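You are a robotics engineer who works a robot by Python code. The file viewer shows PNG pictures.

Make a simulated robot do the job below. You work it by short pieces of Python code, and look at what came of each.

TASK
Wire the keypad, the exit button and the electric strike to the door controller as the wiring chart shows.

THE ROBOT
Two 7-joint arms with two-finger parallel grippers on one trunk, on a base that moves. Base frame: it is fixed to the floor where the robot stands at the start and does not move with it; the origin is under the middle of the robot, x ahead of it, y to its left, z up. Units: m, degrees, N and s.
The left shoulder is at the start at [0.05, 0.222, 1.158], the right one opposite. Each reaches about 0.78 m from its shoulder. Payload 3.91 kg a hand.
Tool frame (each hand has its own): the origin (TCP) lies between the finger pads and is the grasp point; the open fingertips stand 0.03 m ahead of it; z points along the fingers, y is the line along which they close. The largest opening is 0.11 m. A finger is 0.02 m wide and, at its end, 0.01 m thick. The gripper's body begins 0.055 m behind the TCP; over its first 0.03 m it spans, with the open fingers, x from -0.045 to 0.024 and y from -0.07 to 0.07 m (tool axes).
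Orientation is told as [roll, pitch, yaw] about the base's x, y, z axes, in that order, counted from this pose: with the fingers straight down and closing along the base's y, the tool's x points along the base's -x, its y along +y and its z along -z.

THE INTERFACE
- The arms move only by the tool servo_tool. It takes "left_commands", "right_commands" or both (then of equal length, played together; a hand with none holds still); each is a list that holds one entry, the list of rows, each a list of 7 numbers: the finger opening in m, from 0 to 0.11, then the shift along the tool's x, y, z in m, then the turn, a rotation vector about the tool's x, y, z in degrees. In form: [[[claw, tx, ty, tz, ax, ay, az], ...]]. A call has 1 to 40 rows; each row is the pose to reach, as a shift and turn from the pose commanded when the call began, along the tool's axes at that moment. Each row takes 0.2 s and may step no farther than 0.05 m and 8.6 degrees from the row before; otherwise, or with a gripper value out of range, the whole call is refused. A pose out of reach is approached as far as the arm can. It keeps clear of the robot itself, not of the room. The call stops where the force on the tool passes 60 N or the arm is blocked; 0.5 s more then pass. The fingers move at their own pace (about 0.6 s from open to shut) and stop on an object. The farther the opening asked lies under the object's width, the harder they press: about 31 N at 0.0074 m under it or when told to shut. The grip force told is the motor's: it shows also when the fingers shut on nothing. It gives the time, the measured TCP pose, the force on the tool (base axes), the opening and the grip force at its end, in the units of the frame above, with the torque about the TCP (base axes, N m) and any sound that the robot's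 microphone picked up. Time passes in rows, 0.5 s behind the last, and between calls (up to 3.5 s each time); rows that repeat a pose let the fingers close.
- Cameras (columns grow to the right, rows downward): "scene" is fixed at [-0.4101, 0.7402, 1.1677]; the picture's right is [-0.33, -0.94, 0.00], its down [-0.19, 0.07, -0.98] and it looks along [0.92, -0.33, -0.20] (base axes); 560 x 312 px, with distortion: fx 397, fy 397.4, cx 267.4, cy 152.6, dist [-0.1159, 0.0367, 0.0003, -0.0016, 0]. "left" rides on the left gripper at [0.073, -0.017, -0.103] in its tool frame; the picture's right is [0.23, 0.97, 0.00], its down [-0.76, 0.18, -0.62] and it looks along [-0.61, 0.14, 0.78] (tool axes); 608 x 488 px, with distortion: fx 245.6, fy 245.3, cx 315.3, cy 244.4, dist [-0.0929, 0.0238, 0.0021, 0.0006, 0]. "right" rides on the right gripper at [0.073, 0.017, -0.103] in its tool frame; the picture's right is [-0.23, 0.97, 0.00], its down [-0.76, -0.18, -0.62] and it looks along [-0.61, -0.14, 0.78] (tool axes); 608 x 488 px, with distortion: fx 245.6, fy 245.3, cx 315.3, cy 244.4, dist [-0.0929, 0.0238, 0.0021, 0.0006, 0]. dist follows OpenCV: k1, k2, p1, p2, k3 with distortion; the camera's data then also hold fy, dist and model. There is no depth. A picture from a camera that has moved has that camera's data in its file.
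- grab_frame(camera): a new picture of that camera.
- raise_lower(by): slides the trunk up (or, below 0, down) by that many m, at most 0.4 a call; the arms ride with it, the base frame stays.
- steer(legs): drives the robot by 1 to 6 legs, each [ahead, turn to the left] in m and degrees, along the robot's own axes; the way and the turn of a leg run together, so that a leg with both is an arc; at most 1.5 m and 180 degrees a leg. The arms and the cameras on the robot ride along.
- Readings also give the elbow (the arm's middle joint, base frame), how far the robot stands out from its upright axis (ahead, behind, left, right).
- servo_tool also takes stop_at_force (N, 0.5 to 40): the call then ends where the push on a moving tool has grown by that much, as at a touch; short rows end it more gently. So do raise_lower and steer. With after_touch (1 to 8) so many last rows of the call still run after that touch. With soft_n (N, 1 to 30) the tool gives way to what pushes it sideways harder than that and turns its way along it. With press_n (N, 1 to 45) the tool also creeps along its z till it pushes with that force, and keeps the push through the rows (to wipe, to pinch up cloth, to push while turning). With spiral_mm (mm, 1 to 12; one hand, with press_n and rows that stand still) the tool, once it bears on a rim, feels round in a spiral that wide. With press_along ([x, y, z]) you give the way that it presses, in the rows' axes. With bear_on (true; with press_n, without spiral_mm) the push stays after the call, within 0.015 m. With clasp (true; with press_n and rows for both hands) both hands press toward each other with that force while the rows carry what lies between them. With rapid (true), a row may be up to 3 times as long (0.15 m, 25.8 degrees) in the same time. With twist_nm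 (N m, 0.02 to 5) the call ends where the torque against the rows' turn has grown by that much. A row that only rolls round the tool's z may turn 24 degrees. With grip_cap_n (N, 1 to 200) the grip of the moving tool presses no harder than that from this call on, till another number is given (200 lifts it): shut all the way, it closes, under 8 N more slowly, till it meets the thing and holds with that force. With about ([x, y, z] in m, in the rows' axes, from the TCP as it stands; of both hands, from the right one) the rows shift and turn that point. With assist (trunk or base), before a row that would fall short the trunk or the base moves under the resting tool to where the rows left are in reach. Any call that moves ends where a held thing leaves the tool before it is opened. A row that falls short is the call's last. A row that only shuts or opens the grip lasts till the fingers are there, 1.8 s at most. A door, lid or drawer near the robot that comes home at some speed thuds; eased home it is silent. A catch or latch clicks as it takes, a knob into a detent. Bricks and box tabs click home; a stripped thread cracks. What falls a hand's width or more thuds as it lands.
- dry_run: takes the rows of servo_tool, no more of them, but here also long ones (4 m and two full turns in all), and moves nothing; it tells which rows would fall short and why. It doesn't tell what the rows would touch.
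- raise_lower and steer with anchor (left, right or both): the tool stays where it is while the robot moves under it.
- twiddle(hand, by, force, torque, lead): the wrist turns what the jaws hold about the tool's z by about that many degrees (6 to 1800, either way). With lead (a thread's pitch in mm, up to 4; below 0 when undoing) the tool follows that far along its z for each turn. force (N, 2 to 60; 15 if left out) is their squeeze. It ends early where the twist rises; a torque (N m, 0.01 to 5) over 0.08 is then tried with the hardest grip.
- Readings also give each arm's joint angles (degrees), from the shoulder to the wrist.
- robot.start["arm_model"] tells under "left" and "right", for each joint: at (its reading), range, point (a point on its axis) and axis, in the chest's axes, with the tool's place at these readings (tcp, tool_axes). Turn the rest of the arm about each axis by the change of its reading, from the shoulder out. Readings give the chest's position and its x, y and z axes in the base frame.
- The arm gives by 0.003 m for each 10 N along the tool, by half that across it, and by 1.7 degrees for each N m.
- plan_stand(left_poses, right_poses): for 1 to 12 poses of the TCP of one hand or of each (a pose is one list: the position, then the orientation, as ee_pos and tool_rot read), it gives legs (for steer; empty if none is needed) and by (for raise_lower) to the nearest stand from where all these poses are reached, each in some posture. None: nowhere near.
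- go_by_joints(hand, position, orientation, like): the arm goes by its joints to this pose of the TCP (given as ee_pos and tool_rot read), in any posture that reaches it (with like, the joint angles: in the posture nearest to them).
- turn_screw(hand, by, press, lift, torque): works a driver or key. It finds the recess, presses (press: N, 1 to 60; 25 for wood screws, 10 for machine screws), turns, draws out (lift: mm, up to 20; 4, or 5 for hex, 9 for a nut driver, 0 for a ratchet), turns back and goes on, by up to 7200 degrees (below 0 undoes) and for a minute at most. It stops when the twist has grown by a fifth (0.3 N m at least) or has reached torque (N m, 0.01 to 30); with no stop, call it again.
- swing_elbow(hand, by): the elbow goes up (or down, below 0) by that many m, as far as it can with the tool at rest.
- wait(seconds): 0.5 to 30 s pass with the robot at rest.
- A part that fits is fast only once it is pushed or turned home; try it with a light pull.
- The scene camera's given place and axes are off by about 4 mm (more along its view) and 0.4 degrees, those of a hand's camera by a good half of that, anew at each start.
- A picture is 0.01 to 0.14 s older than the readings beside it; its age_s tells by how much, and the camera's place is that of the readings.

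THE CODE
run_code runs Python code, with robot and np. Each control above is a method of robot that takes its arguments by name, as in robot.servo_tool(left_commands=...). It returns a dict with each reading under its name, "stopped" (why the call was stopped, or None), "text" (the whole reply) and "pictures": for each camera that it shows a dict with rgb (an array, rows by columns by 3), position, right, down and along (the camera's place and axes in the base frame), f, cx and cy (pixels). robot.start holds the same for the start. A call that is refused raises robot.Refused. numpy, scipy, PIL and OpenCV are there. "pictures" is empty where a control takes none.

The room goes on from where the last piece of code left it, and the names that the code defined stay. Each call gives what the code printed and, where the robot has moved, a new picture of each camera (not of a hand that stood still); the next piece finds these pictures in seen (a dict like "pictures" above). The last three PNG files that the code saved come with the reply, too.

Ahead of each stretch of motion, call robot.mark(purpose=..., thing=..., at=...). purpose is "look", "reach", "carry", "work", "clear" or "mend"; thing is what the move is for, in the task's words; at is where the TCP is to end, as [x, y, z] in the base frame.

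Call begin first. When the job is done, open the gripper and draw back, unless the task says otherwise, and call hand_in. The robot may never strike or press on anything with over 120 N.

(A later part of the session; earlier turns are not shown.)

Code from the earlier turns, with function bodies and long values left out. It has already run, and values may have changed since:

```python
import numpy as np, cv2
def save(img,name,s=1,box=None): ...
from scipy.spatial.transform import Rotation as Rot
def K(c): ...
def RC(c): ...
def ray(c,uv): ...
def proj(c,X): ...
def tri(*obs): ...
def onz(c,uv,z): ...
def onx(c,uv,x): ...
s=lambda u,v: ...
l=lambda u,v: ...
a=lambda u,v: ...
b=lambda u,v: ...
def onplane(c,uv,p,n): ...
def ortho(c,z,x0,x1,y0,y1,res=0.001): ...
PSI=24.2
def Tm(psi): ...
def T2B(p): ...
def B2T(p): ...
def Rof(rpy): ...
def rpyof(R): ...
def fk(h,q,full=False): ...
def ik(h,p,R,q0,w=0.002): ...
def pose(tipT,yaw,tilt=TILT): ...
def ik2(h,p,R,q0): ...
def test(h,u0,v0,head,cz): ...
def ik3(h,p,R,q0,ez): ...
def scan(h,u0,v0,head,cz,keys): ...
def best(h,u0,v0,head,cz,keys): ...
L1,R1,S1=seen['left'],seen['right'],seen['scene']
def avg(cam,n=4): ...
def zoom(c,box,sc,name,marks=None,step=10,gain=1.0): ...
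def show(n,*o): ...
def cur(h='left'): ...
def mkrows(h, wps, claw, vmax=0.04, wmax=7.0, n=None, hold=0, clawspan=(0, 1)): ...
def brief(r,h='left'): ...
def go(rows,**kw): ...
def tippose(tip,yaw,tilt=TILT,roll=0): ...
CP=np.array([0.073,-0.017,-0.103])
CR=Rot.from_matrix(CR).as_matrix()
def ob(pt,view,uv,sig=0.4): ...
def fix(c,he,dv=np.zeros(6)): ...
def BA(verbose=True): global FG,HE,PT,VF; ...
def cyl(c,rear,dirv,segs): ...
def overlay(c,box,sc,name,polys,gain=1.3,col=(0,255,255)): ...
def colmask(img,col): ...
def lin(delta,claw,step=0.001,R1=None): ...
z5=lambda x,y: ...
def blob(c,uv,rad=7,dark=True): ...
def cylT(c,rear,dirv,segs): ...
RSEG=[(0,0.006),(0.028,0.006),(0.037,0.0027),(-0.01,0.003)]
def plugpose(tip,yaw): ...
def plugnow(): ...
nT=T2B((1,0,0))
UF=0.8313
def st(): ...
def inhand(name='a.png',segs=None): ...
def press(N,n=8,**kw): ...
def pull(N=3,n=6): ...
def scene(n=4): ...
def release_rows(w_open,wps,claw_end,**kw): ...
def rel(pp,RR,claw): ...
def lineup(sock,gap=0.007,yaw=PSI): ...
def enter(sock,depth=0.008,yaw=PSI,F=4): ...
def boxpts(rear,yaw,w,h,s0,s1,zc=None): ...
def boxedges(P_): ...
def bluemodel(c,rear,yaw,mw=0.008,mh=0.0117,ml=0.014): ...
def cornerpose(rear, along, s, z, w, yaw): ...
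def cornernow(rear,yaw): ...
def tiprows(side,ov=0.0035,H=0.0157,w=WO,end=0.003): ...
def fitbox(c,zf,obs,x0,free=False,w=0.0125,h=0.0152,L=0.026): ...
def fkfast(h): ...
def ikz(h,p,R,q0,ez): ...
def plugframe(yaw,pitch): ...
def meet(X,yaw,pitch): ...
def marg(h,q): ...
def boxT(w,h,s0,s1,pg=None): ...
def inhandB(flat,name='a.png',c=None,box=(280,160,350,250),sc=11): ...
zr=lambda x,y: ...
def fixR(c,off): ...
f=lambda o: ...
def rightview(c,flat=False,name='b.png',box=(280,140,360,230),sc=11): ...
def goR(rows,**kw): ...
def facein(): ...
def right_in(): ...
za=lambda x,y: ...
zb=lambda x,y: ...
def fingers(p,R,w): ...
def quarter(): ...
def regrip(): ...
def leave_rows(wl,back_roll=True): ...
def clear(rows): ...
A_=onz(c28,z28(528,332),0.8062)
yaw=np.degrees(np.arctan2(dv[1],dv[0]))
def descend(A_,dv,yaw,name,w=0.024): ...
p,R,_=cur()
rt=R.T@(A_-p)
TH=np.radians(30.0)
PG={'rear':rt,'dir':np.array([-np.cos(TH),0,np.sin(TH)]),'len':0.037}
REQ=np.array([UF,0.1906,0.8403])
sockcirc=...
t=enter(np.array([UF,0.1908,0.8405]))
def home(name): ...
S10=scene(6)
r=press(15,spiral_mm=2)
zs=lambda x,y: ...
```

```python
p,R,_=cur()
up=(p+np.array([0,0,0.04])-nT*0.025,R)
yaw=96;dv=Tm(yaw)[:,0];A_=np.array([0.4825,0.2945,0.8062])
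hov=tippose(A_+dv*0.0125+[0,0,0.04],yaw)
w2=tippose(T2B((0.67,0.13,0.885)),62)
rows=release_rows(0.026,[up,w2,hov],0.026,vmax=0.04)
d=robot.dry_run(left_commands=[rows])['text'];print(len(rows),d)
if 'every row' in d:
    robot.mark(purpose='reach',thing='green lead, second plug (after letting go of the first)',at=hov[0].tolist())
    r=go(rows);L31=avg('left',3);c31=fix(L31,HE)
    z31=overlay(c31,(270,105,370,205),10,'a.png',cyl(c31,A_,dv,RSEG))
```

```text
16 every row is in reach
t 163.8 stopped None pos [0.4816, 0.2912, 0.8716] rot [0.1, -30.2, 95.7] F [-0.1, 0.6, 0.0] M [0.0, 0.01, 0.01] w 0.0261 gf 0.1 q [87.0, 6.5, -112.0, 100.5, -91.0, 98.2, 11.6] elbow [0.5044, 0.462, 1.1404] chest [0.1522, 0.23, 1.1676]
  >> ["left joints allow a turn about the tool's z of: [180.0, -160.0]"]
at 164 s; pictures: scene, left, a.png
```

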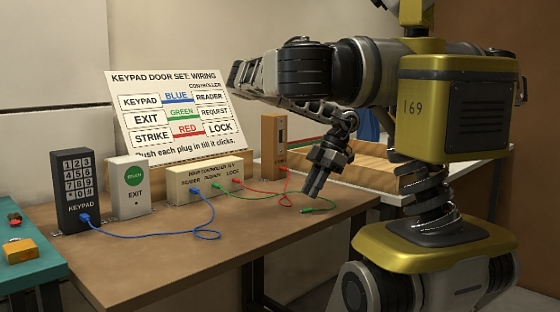

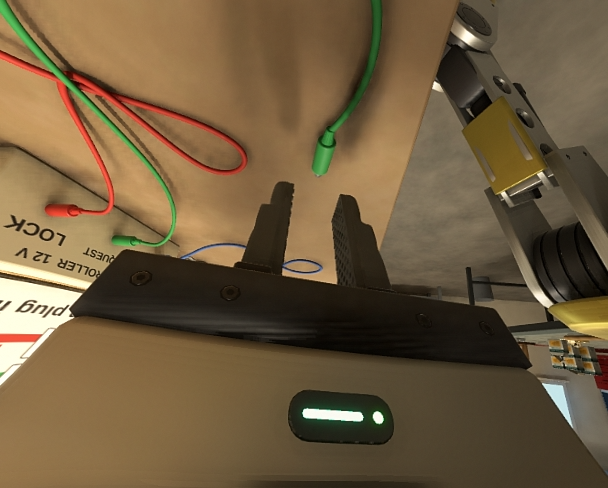

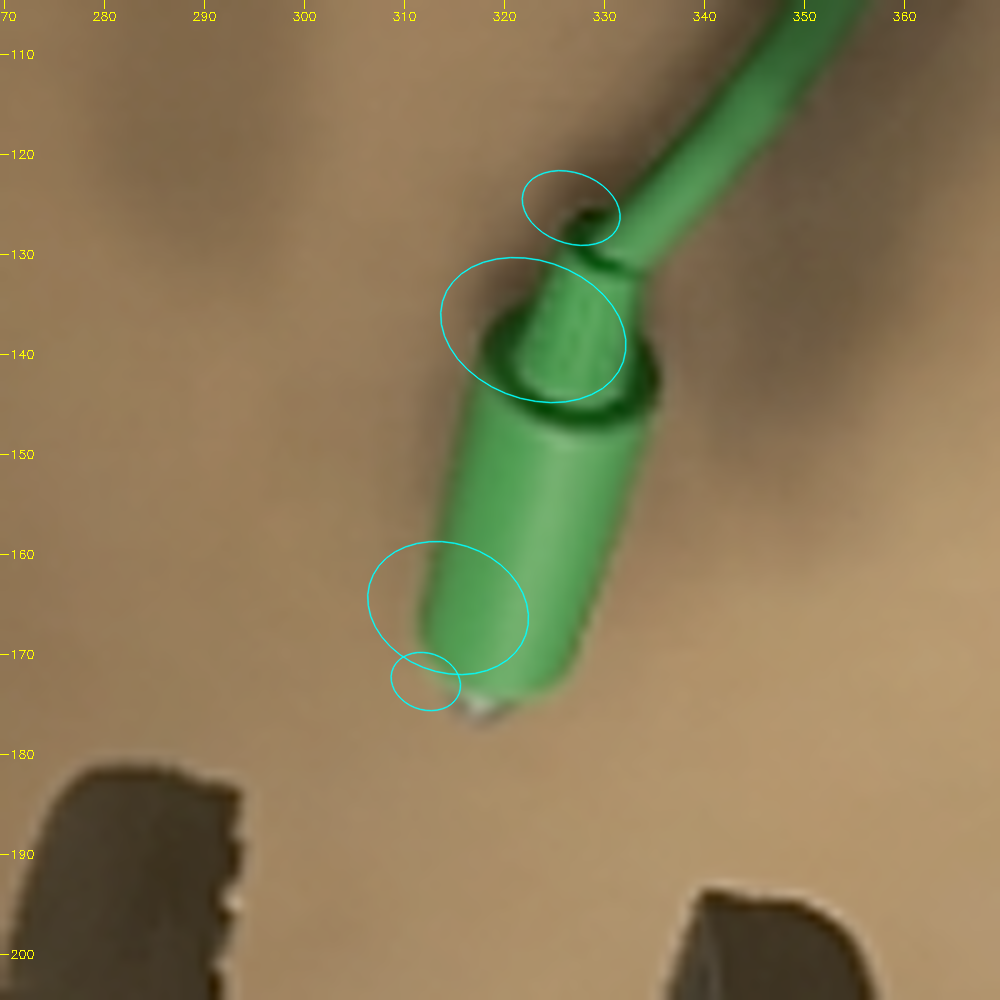

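```python
A_=onz(c31,z31(570,364),0.8062);B_=onz(c31,z31(497,636),0.8062);dv=B_-A_;yaw=np.degrees(np.arctan2(dv[1],dv[0]));print(A_,B_,np.linalg.norm(dv),yaw);dv/=np.linalg.norm(dv)
r=descend(A_,dv,yaw,'green lead, second plug',w=0.026)
L32=avg('left',2);c32=fix(L32,HE);z32=overlay(c32,(270,150,360,245),10,'a.png',cyl(c32,A_,dv,RSEG));
```

```text
[0.4794 0.2964 0.8062] [0.4753 0.3239 0.8062] 0.02784808908996116 98.47333246901727
t 165.4 stopped None pos [0.4781, 0.2938, 0.8334] rot [0.0, -29.7, 98.8] F [-0.2, 0.1, -0.2] M [0.02, -0.01, -0.02] w 0.0261 gf 0.1 q [82.6, 6.2, -114.9, 97.2, -94.4, 94.6, 13.1] elbow [0.4985, 0.4625, 1.1193] chest [0.1523, 0.23, 1.1676]
  >> ["left joints allow a turn about the tool's z of: [180.0, -160.0]"]
corner z 0.8023864678825302 rear in tool [ 0.0114 -0.0016  0.0248]
at 165 s; pictures: scene, left, a.png
```

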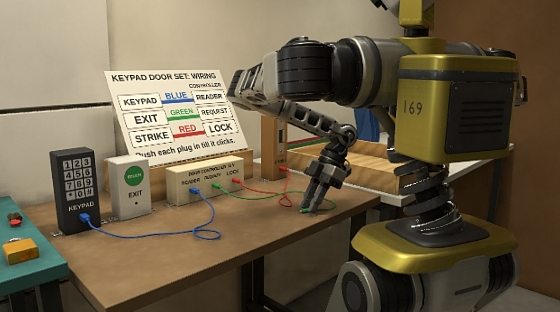

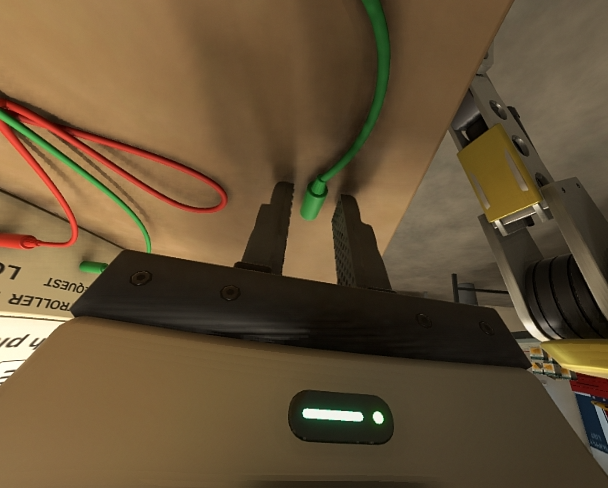

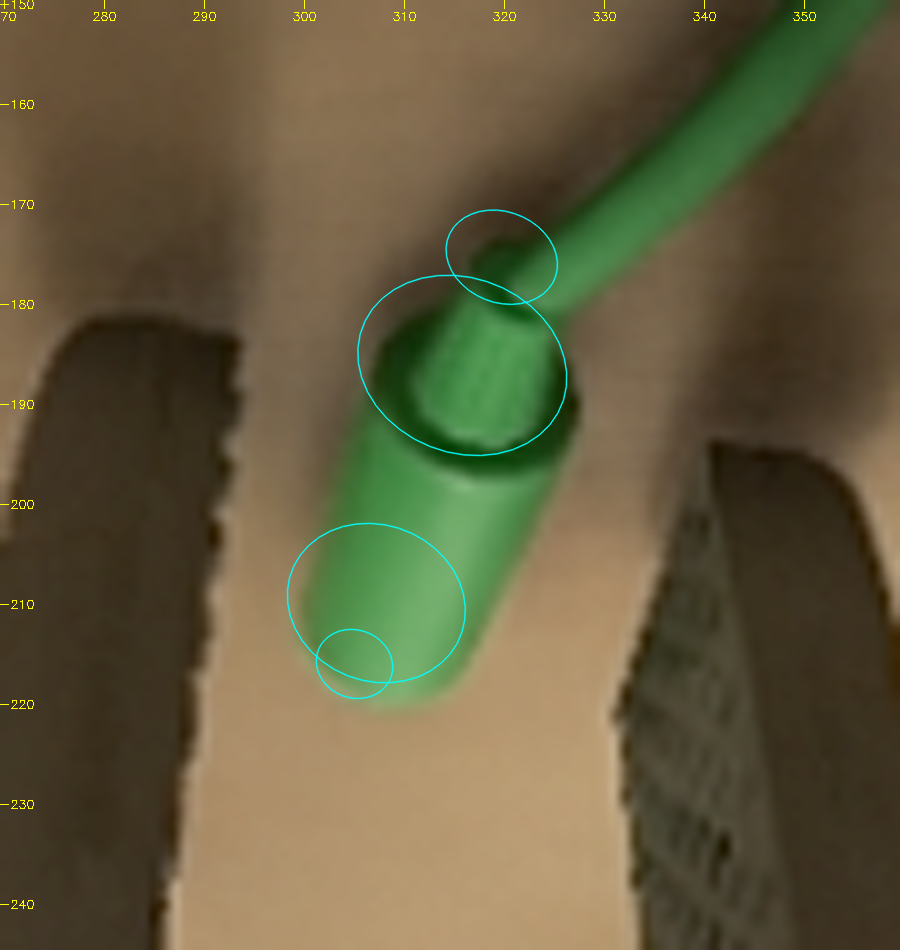

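```python
p,R,_=cur()
r=go([rel(p-[0,0,0.0009],R,0.018)]+[rel(p-[0,0,0.0009],R,0.0)]*3)
p,R,_=cur();print('corner z',(p+R@[0.01,0,0.03])[2],R.T@(A_-p))
L33=inhand();
```

```text
t 166.8 stopped None pos [0.4775, 0.2946, 0.8314] rot [0.0, -29.7, 98.8] F [-0.1, -0.5, -0.3] M [0.0, 0.0, -0.03] w 0.0111 gf 31.0 q [82.5, 6.2, -115.0, 97.1, -94.5, 94.5, 13.1] elbow [0.4985, 0.4625, 1.1193] chest [0.1523, 0.23, 1.1676]
  >> ["left joints allow a turn about the tool's z of: [180.0, -160.0]"]
corner z 0.8003864678825302 [ 0.0112 -0.0021  0.0226]
at 167 s; pictures: scene, left, a.png
```

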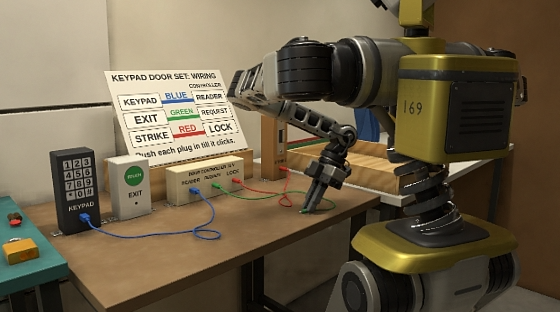

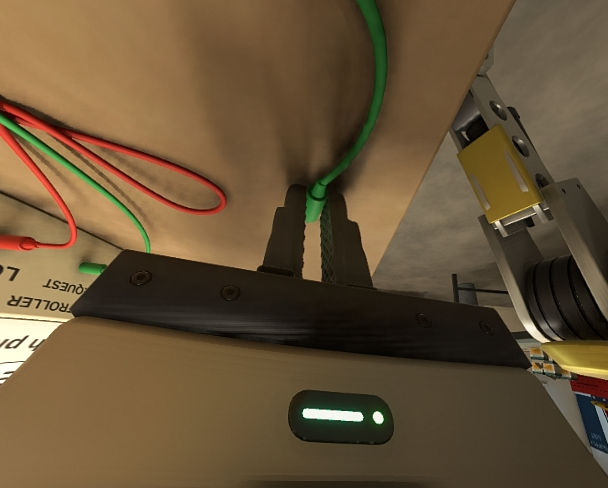

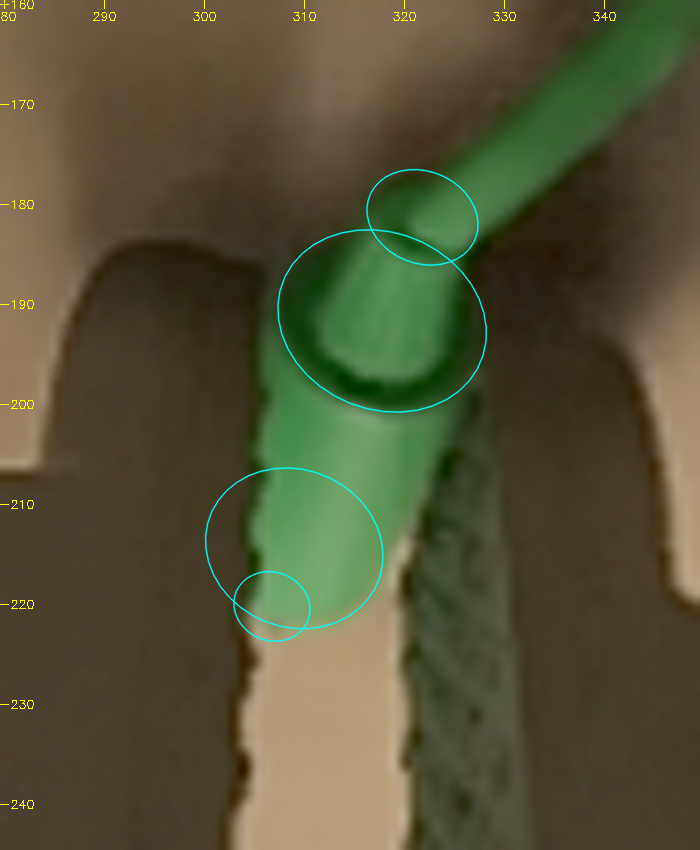

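```python
PG['rear']=np.array([0.0111,0,0.0232])
EXIT=np.array([0.831,0.4311,0.8402])
t0=B2T(p+R[:,2]*0.03)
wl=[tippose(T2B(t0+[0.008,0.012,0.05]),yaw-4),tippose(T2B((0.70,0.22,0.895)),58),plugpose(T2B(EXIT+[-0.035,-0.02,0.014]),PSI+3),plugpose(T2B(EXIT+[-0.008,-0.0003,0]),PSI)]
rows=mkrows('left',wl,0.0,vmax=0.033)
d=robot.dry_run(left_commands=[rows])['text'];print(len(rows),d)
if 'every row' in d:
    robot.mark(purpose='carry',thing='green lead, second plug to the exit button',at=wl[-1][0].tolist())
    r=go(rows);st();L34=inhand();c34=fix(L34,HE)
    overlay(c34,(280,170,350,250),12,'b.png',[proj(c34,sockcirc(EXIT))],gain=1.5)
```

```text
19 every row is in reach
t 171.0 stopped None pos [0.5406, 0.7144, 0.8656] rot [0.3, -29.8, 24.1] F [-0.2, 0.3, -0.1] M [-0.02, -0.01, -0.01] w 0.0111 gf 31.1 q [99.4, 94.2, -125.9, 111.9, -130.0, 47.8, -118.7] elbow [0.2052, 0.7506, 1.153] chest [0.1525, 0.2303, 1.165]
  >> ["left joints allow a turn about the tool's z of: [50.0, -290.0]"]
plug tip T [0.8248 0.4302 0.8398] yaw 24.3 pitch -0.2
at 171 s; pictures: scene, left, a.png, b.png
```

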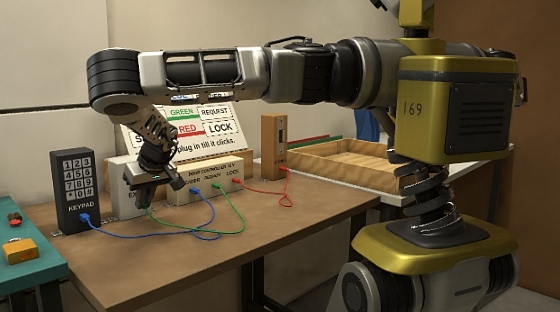

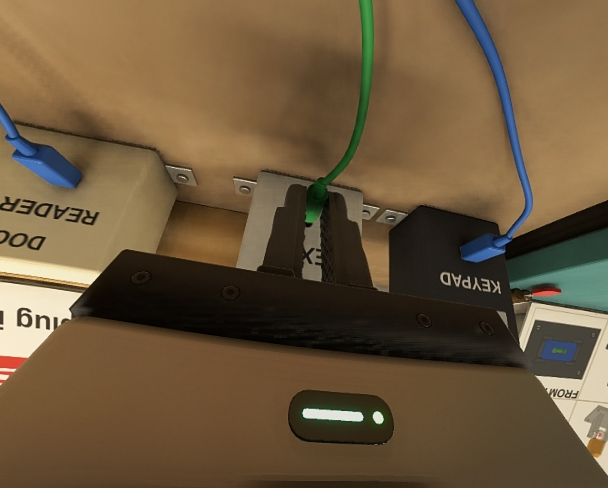

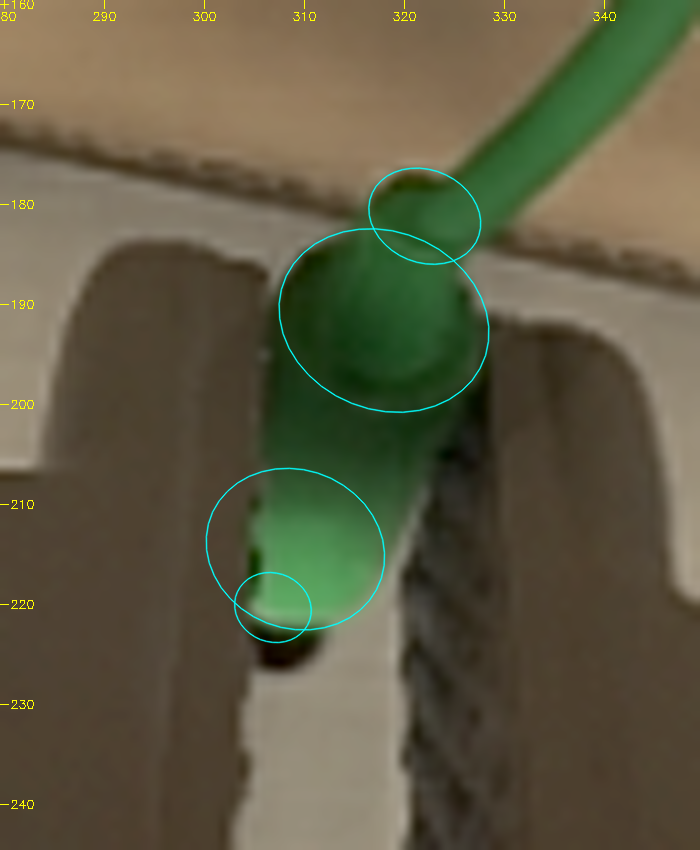

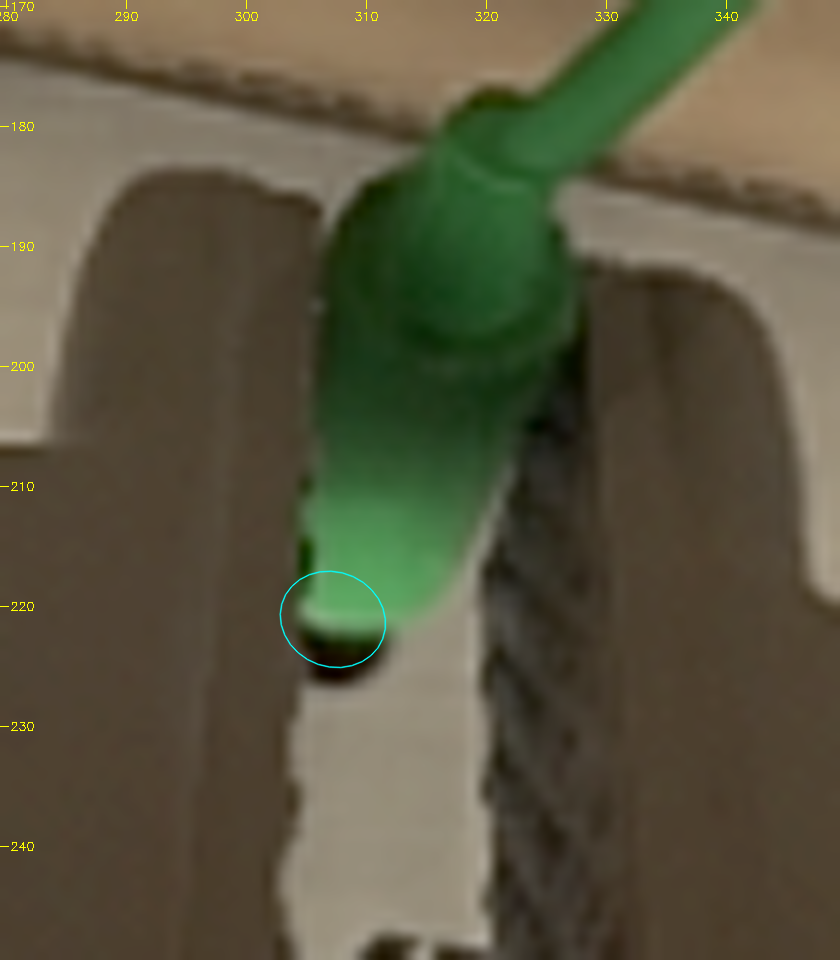

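```python
for i in range(3):
    g=robot.grab_frame(camera='left');c=g['pictures']['left'];print(g.get('time'),g.get('left_ee_pos'),g.get('left_tool_rot'),c['position'],c['along'])
print(L34['position'],L34['along'])
p,R,_=cur();print(p+R@CP,R@CR[:,2])
Rt=RC(c)@CR.T;pt_=c['position']-Rt@CP;print('tip from camera pose',B2T(pt_+Rt@(PG['rear']+PG['dir']*PG['len'])),rpyof(Rot.from_matrix(Rt).as_matrix()))
cc=fix(c,HE);overlay(cc,(280,170,350,250),12,'b.png',[proj(cc,sockcirc(EXIT))],gain=1.5);
```

```text
None None None [0.4437 0.6519 0.9207] [ 0.7765  0.507  -0.3741]
None None None [0.4437 0.6519 0.9207] [ 0.7765  0.507  -0.3741]
None None None [0.4437 0.6519 0.9207] [ 0.7765  0.507  -0.3741]
[0.4437 0.6519 0.9207] [ 0.7765  0.507  -0.3741]
[0.4433 0.6516 0.9186] [ 0.7751  0.5071 -0.377 ]
tip from camera pose [0.8256 0.4301 0.8424] [  0.3444 -29.9748  24.0188]
at 171 s; pictures: b.png
```

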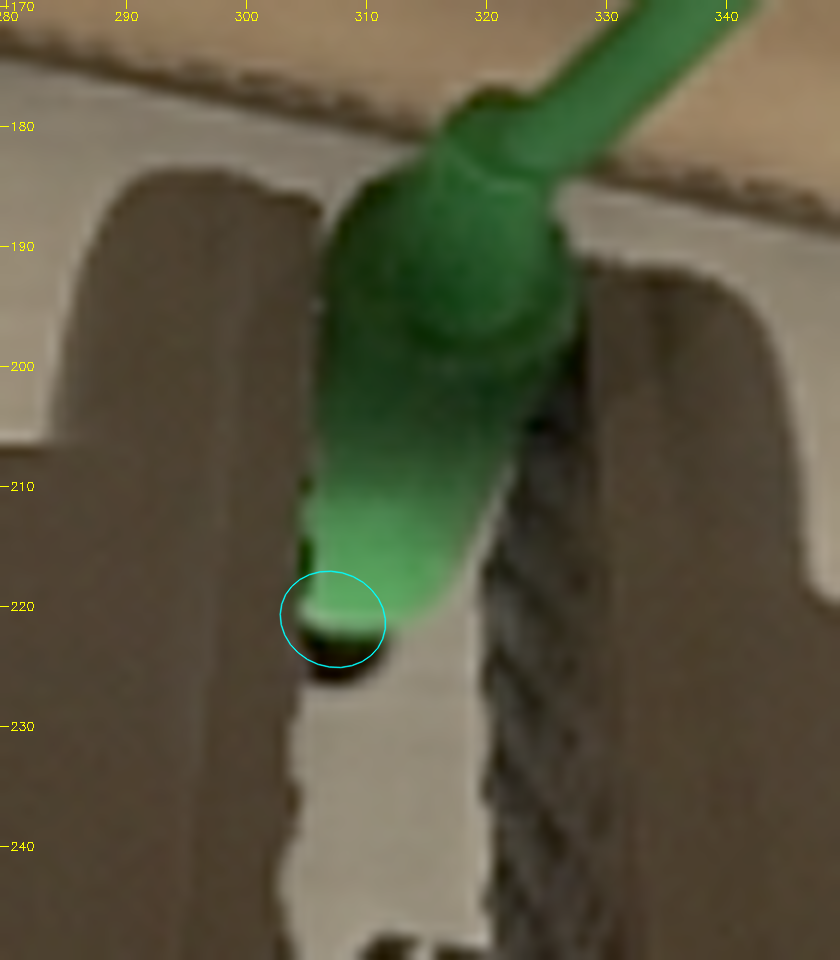

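```python
t=B2T(plugnow()[0])
robot.mark(purpose='work',thing='green lead, push plug into the exit button',at=plugpose(T2B(EXIT+[0.009,0,0]),PSI)[0].tolist())
t=enter(np.array([0.831,t[1]+0.0019,t[2]]));inhand();
```

```text
t 173.4 stopped stopped in row 10 (left hand): the force on the tool changed by as much as was asked; the commanded pose now lies on the row's line, as far along as the tool got pos [0.5477, 0.7197, 0.8663] rot [-0.3, -29.9, 24.4] F [0.5, 0.7, -0.3] M [0.0, 0.01, 0.01] w 0.011 gf 31.0 q [99.0, 93.2, -125.4, 109.9, -128.4, 46.5, -119.7] elbow [0.2084, 0.7497, 1.1556] chest [0.1526, 0.2303, 1.165]
  >> ["left joints allow a turn about the tool's z of: [50.0, -290.0]", "stopped in row 10 (left hand): the force on the tool changed by as much as was asked; the commanded pose now lies on the row's line, as far along as the tool got"]
plug tip T [0.8335 0.4319 0.8406] yaw 24.3 pitch -0.1
F_T [ 0.743   0.4335 -0.3   ] depth 0.0025323403356558583
at 173 s; pictures: scene, left, a.png
```

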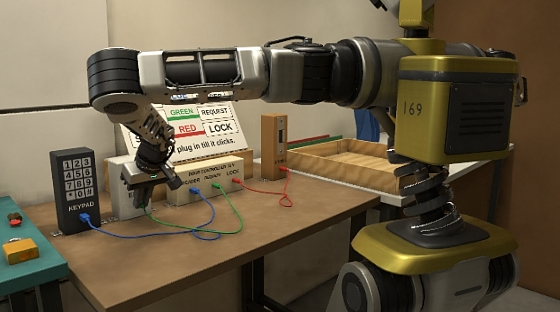

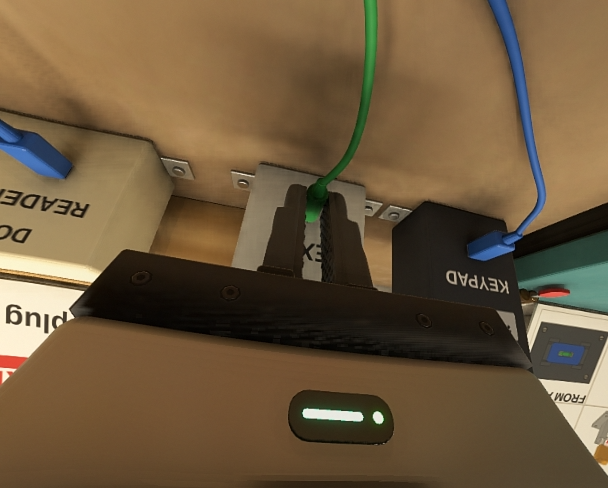

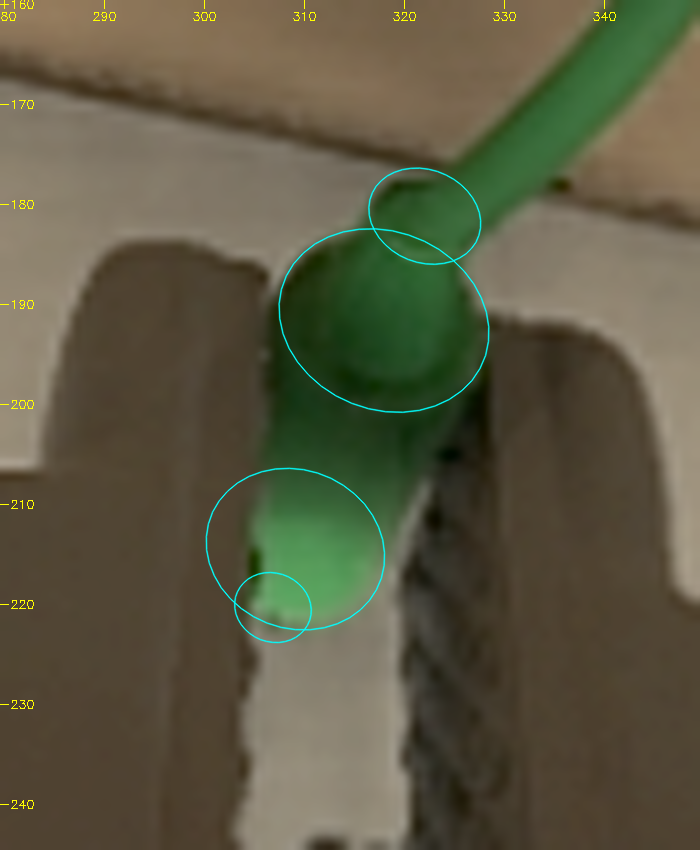

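```python
home('green lead, light pull on the plug in the exit button');inhand();
```

```text
t 175.3 stopped None pos [0.5538, 0.7217, 0.8679] rot [-0.4, -29.4, 24.1] F [-10.8, -6.9, 1.7] M [-0.1, 0.17, -0.08] w 0.011 gf 30.6 q [98.8, 91.8, -125.0, 107.8, -126.0, 45.8, -121.5] elbow [0.2164, 0.7482, 1.1554] chest [0.151, 0.2294, 1.1653]
  >> ["left joints allow a turn about the tool's z of: [50.0, -290.0]", 'heard: snap']
plug tip T [0.8397 0.4309 0.8419] yaw 23.9 pitch -0.6
F_T [-12.6794  -1.8665   1.7   ]
t 176.7 stopped None pos [0.5529, 0.7202, 0.8655] rot [-0.4, -30.4, 24.1] F [3.5, 0.1, -1.6] M [0.0, -0.14, -0.06] w 0.011 gf 31.5 q [98.2, 92.5, -124.8, 108.8, -128.2, 45.4, -120.0] elbow [0.213, 0.7481, 1.1529] chest [0.1525, 0.2301, 1.1648]
  >> ["left joints allow a turn about the tool's z of: [50.0, -290.0]"]
plug tip T [0.8387 0.4299 0.8401] yaw 23.9 pitch 0.4
F_T [ 3.2334 -1.3435 -1.6   ]
at 177 s; pictures: scene, left, a.png
```

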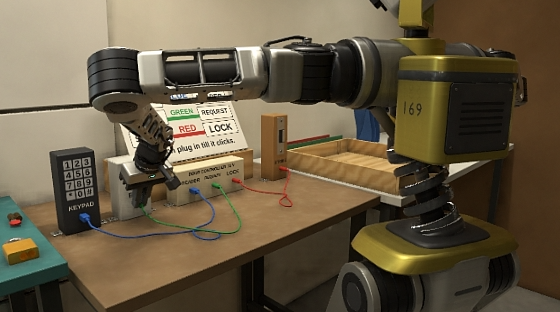

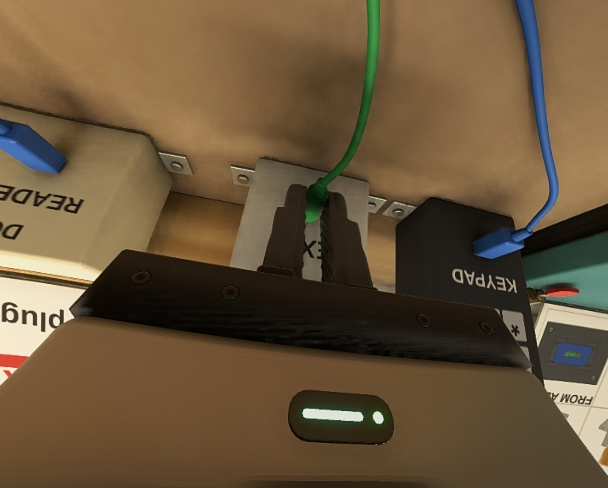

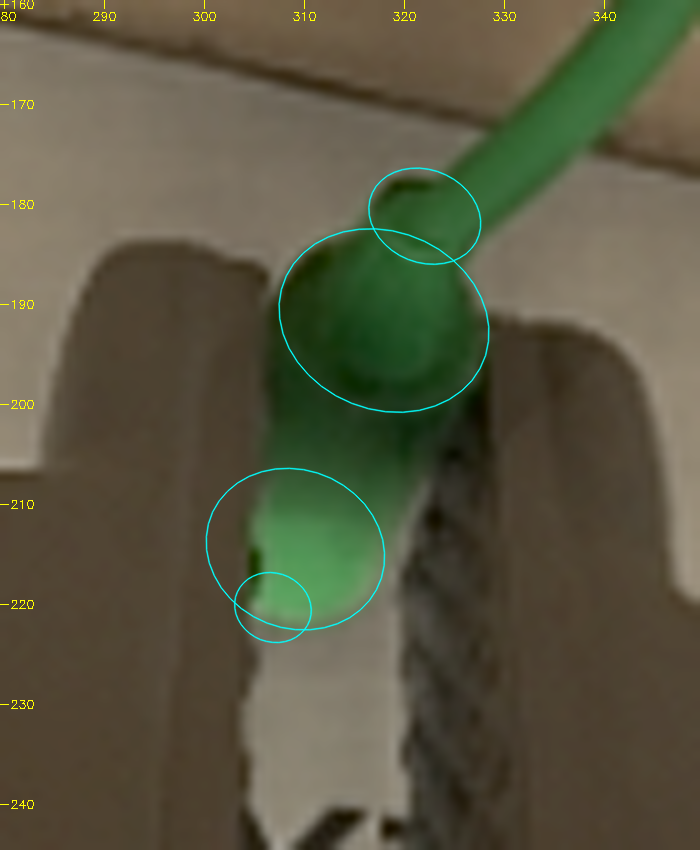

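```python
p,R,_=cur()
up=(p+np.array([0,0,0.04])-nT*0.025,R);end=tippose(T2B((0.71,0.42,0.97)),PSI,tilt=25)
rows=release_rows(0.026,[up,end],0.09,vmax=0.04,clawspan=(0.3,1))
d=robot.dry_run(left_commands=[rows])['text'];print(len(rows),d)
if 'every row' in d:
    robot.mark(purpose='clear',thing='green lead, last plug',at=end[0].tolist())
    r=go(rows)
    Lf=avg('left',4);cf=fix(Lf,HE);Sf=scene(6)
    def plugmarks(c):
        out=[]
        for v,L_ in [(0.5661,0.026),(0.4311,0.028),(0.2657,0.026),(0.1906,0.028),(0.1157,0.028),(-0.0886,0.028)]:
            out+=list(proj(c,[T2B((UF-L_,v,0.8403)),T2B((UF,v,0.8403))]))
        return out
    zoom(cf,(60,60,560,300),3,'a.png',marks=plugmarks(cf),step=50,gain=1.3);zoom(Sf,(50,130,310,260),6,'b.png',marks=plugmarks(Sf),step=50,gain=1.2)
    df=np.abs(Sf['rgb'].astype(int)-S1['rgb'].astype(int)).max(2);save(np.vstack([Sf['rgb'],np.repeat(np.clip(df*3,0,255).astype(np.uint8)[...,None],3,2)]),'c.png',2)
```

```text
8 every row is in reach
t 179.4 stopped None pos [0.463, 0.6706, 0.9978] rot [0.1, -24.7, 24.3] F [-0.2, -0.1, 0.9] M [0.02, 0.03, 0.01] w 0.09 gf 0.1 q [107.6, 111.6, -102.9, 134.5, -110.6, 80.6, -131.2] elbow [0.1226, 0.7388, 1.1401] chest [0.1504, 0.2312, 1.1684]
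  >> ["left joints allow a turn about the tool's z of: [40.0, -310.0]"]
at 179 s; pictures: scene, left, a.png, b.png, c.png
```

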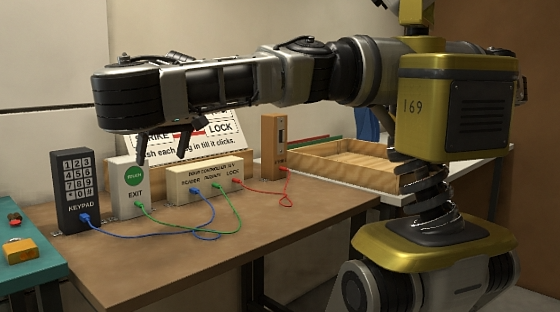

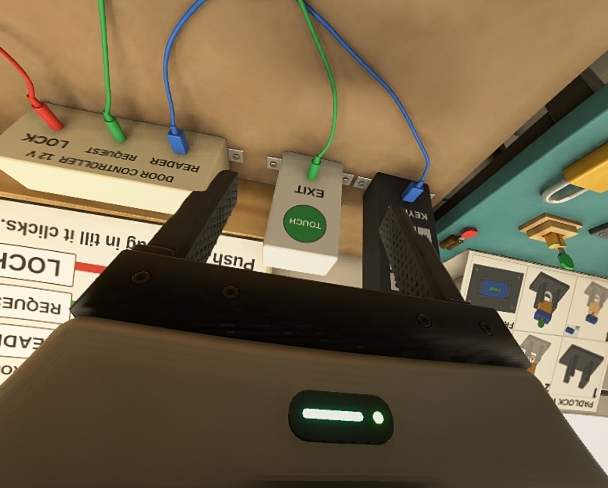

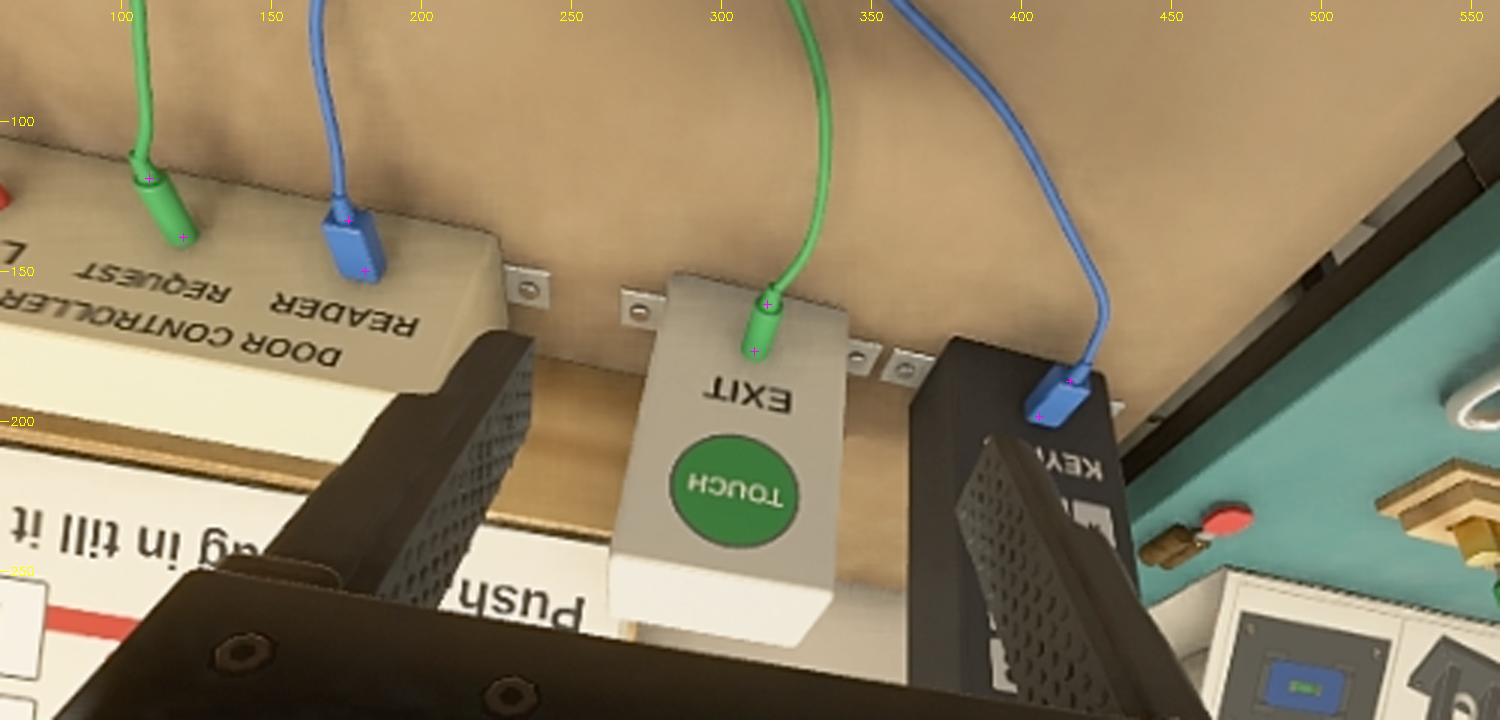

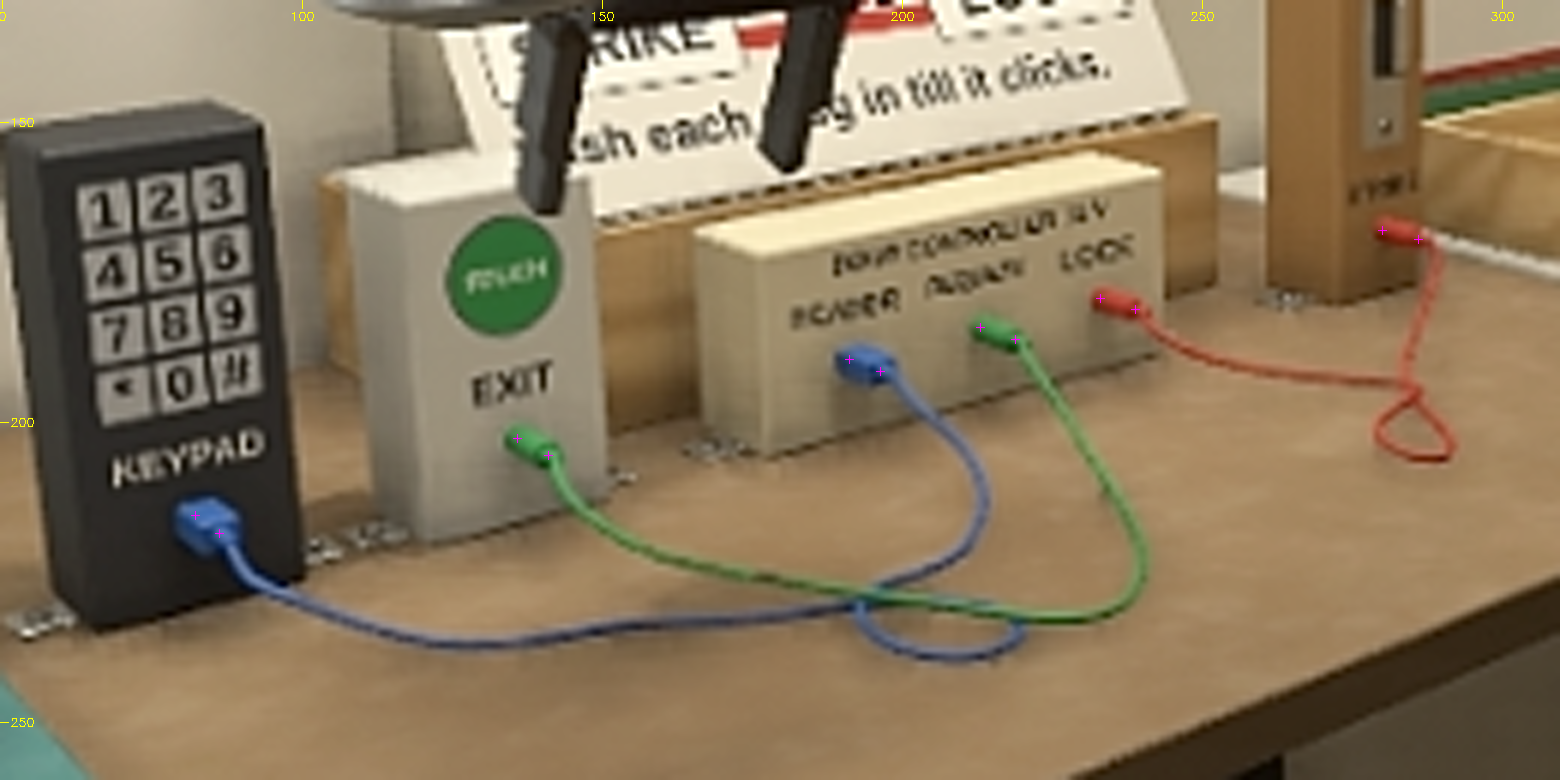

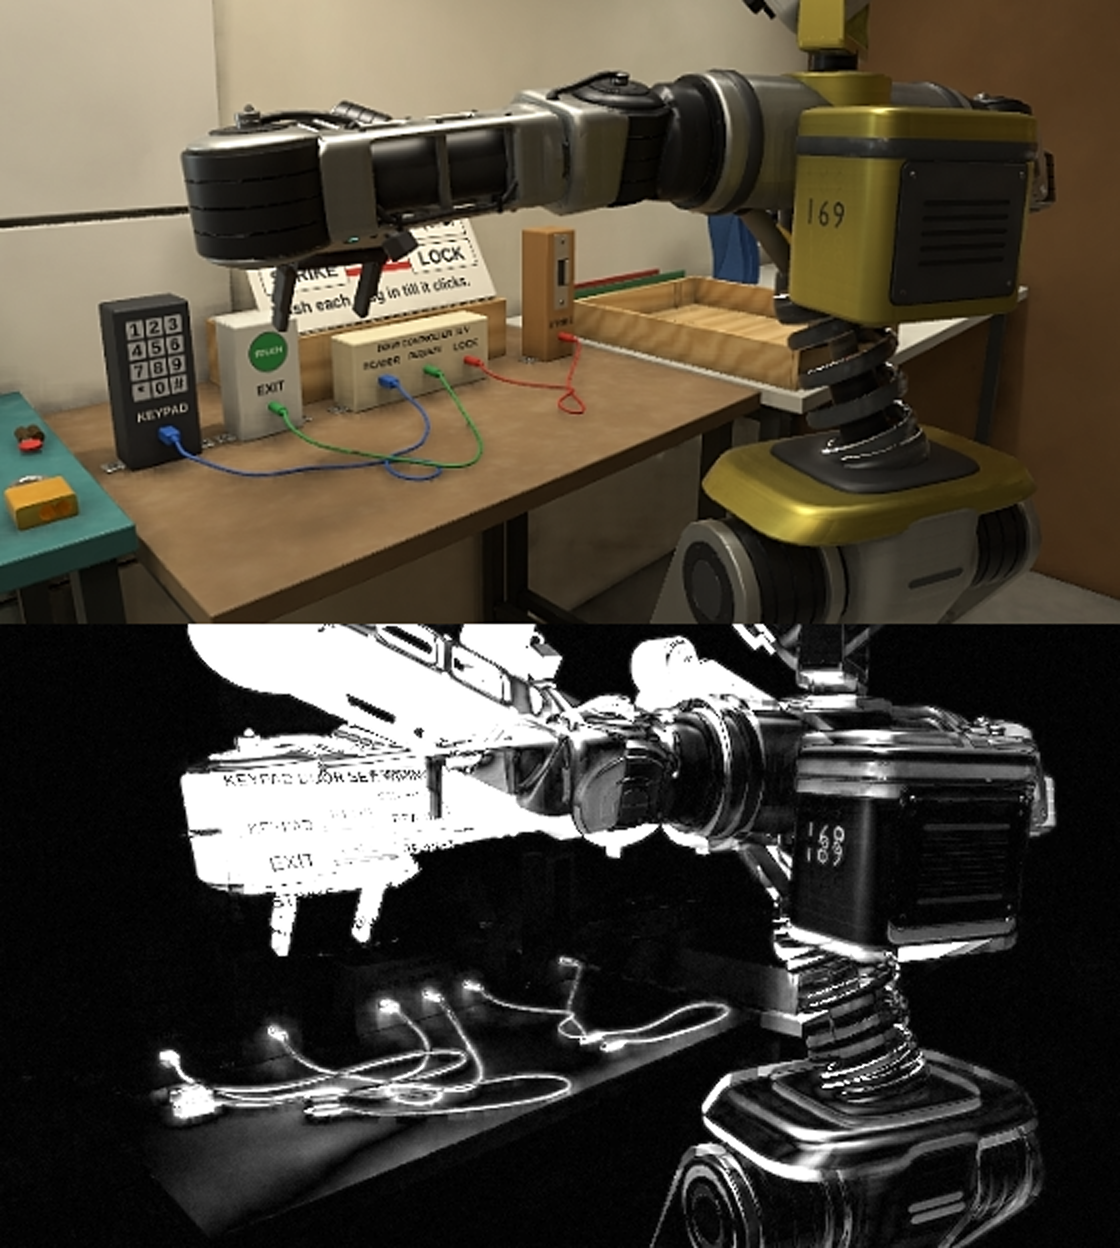

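Request:
hand_in()

```text
Handed in.
```

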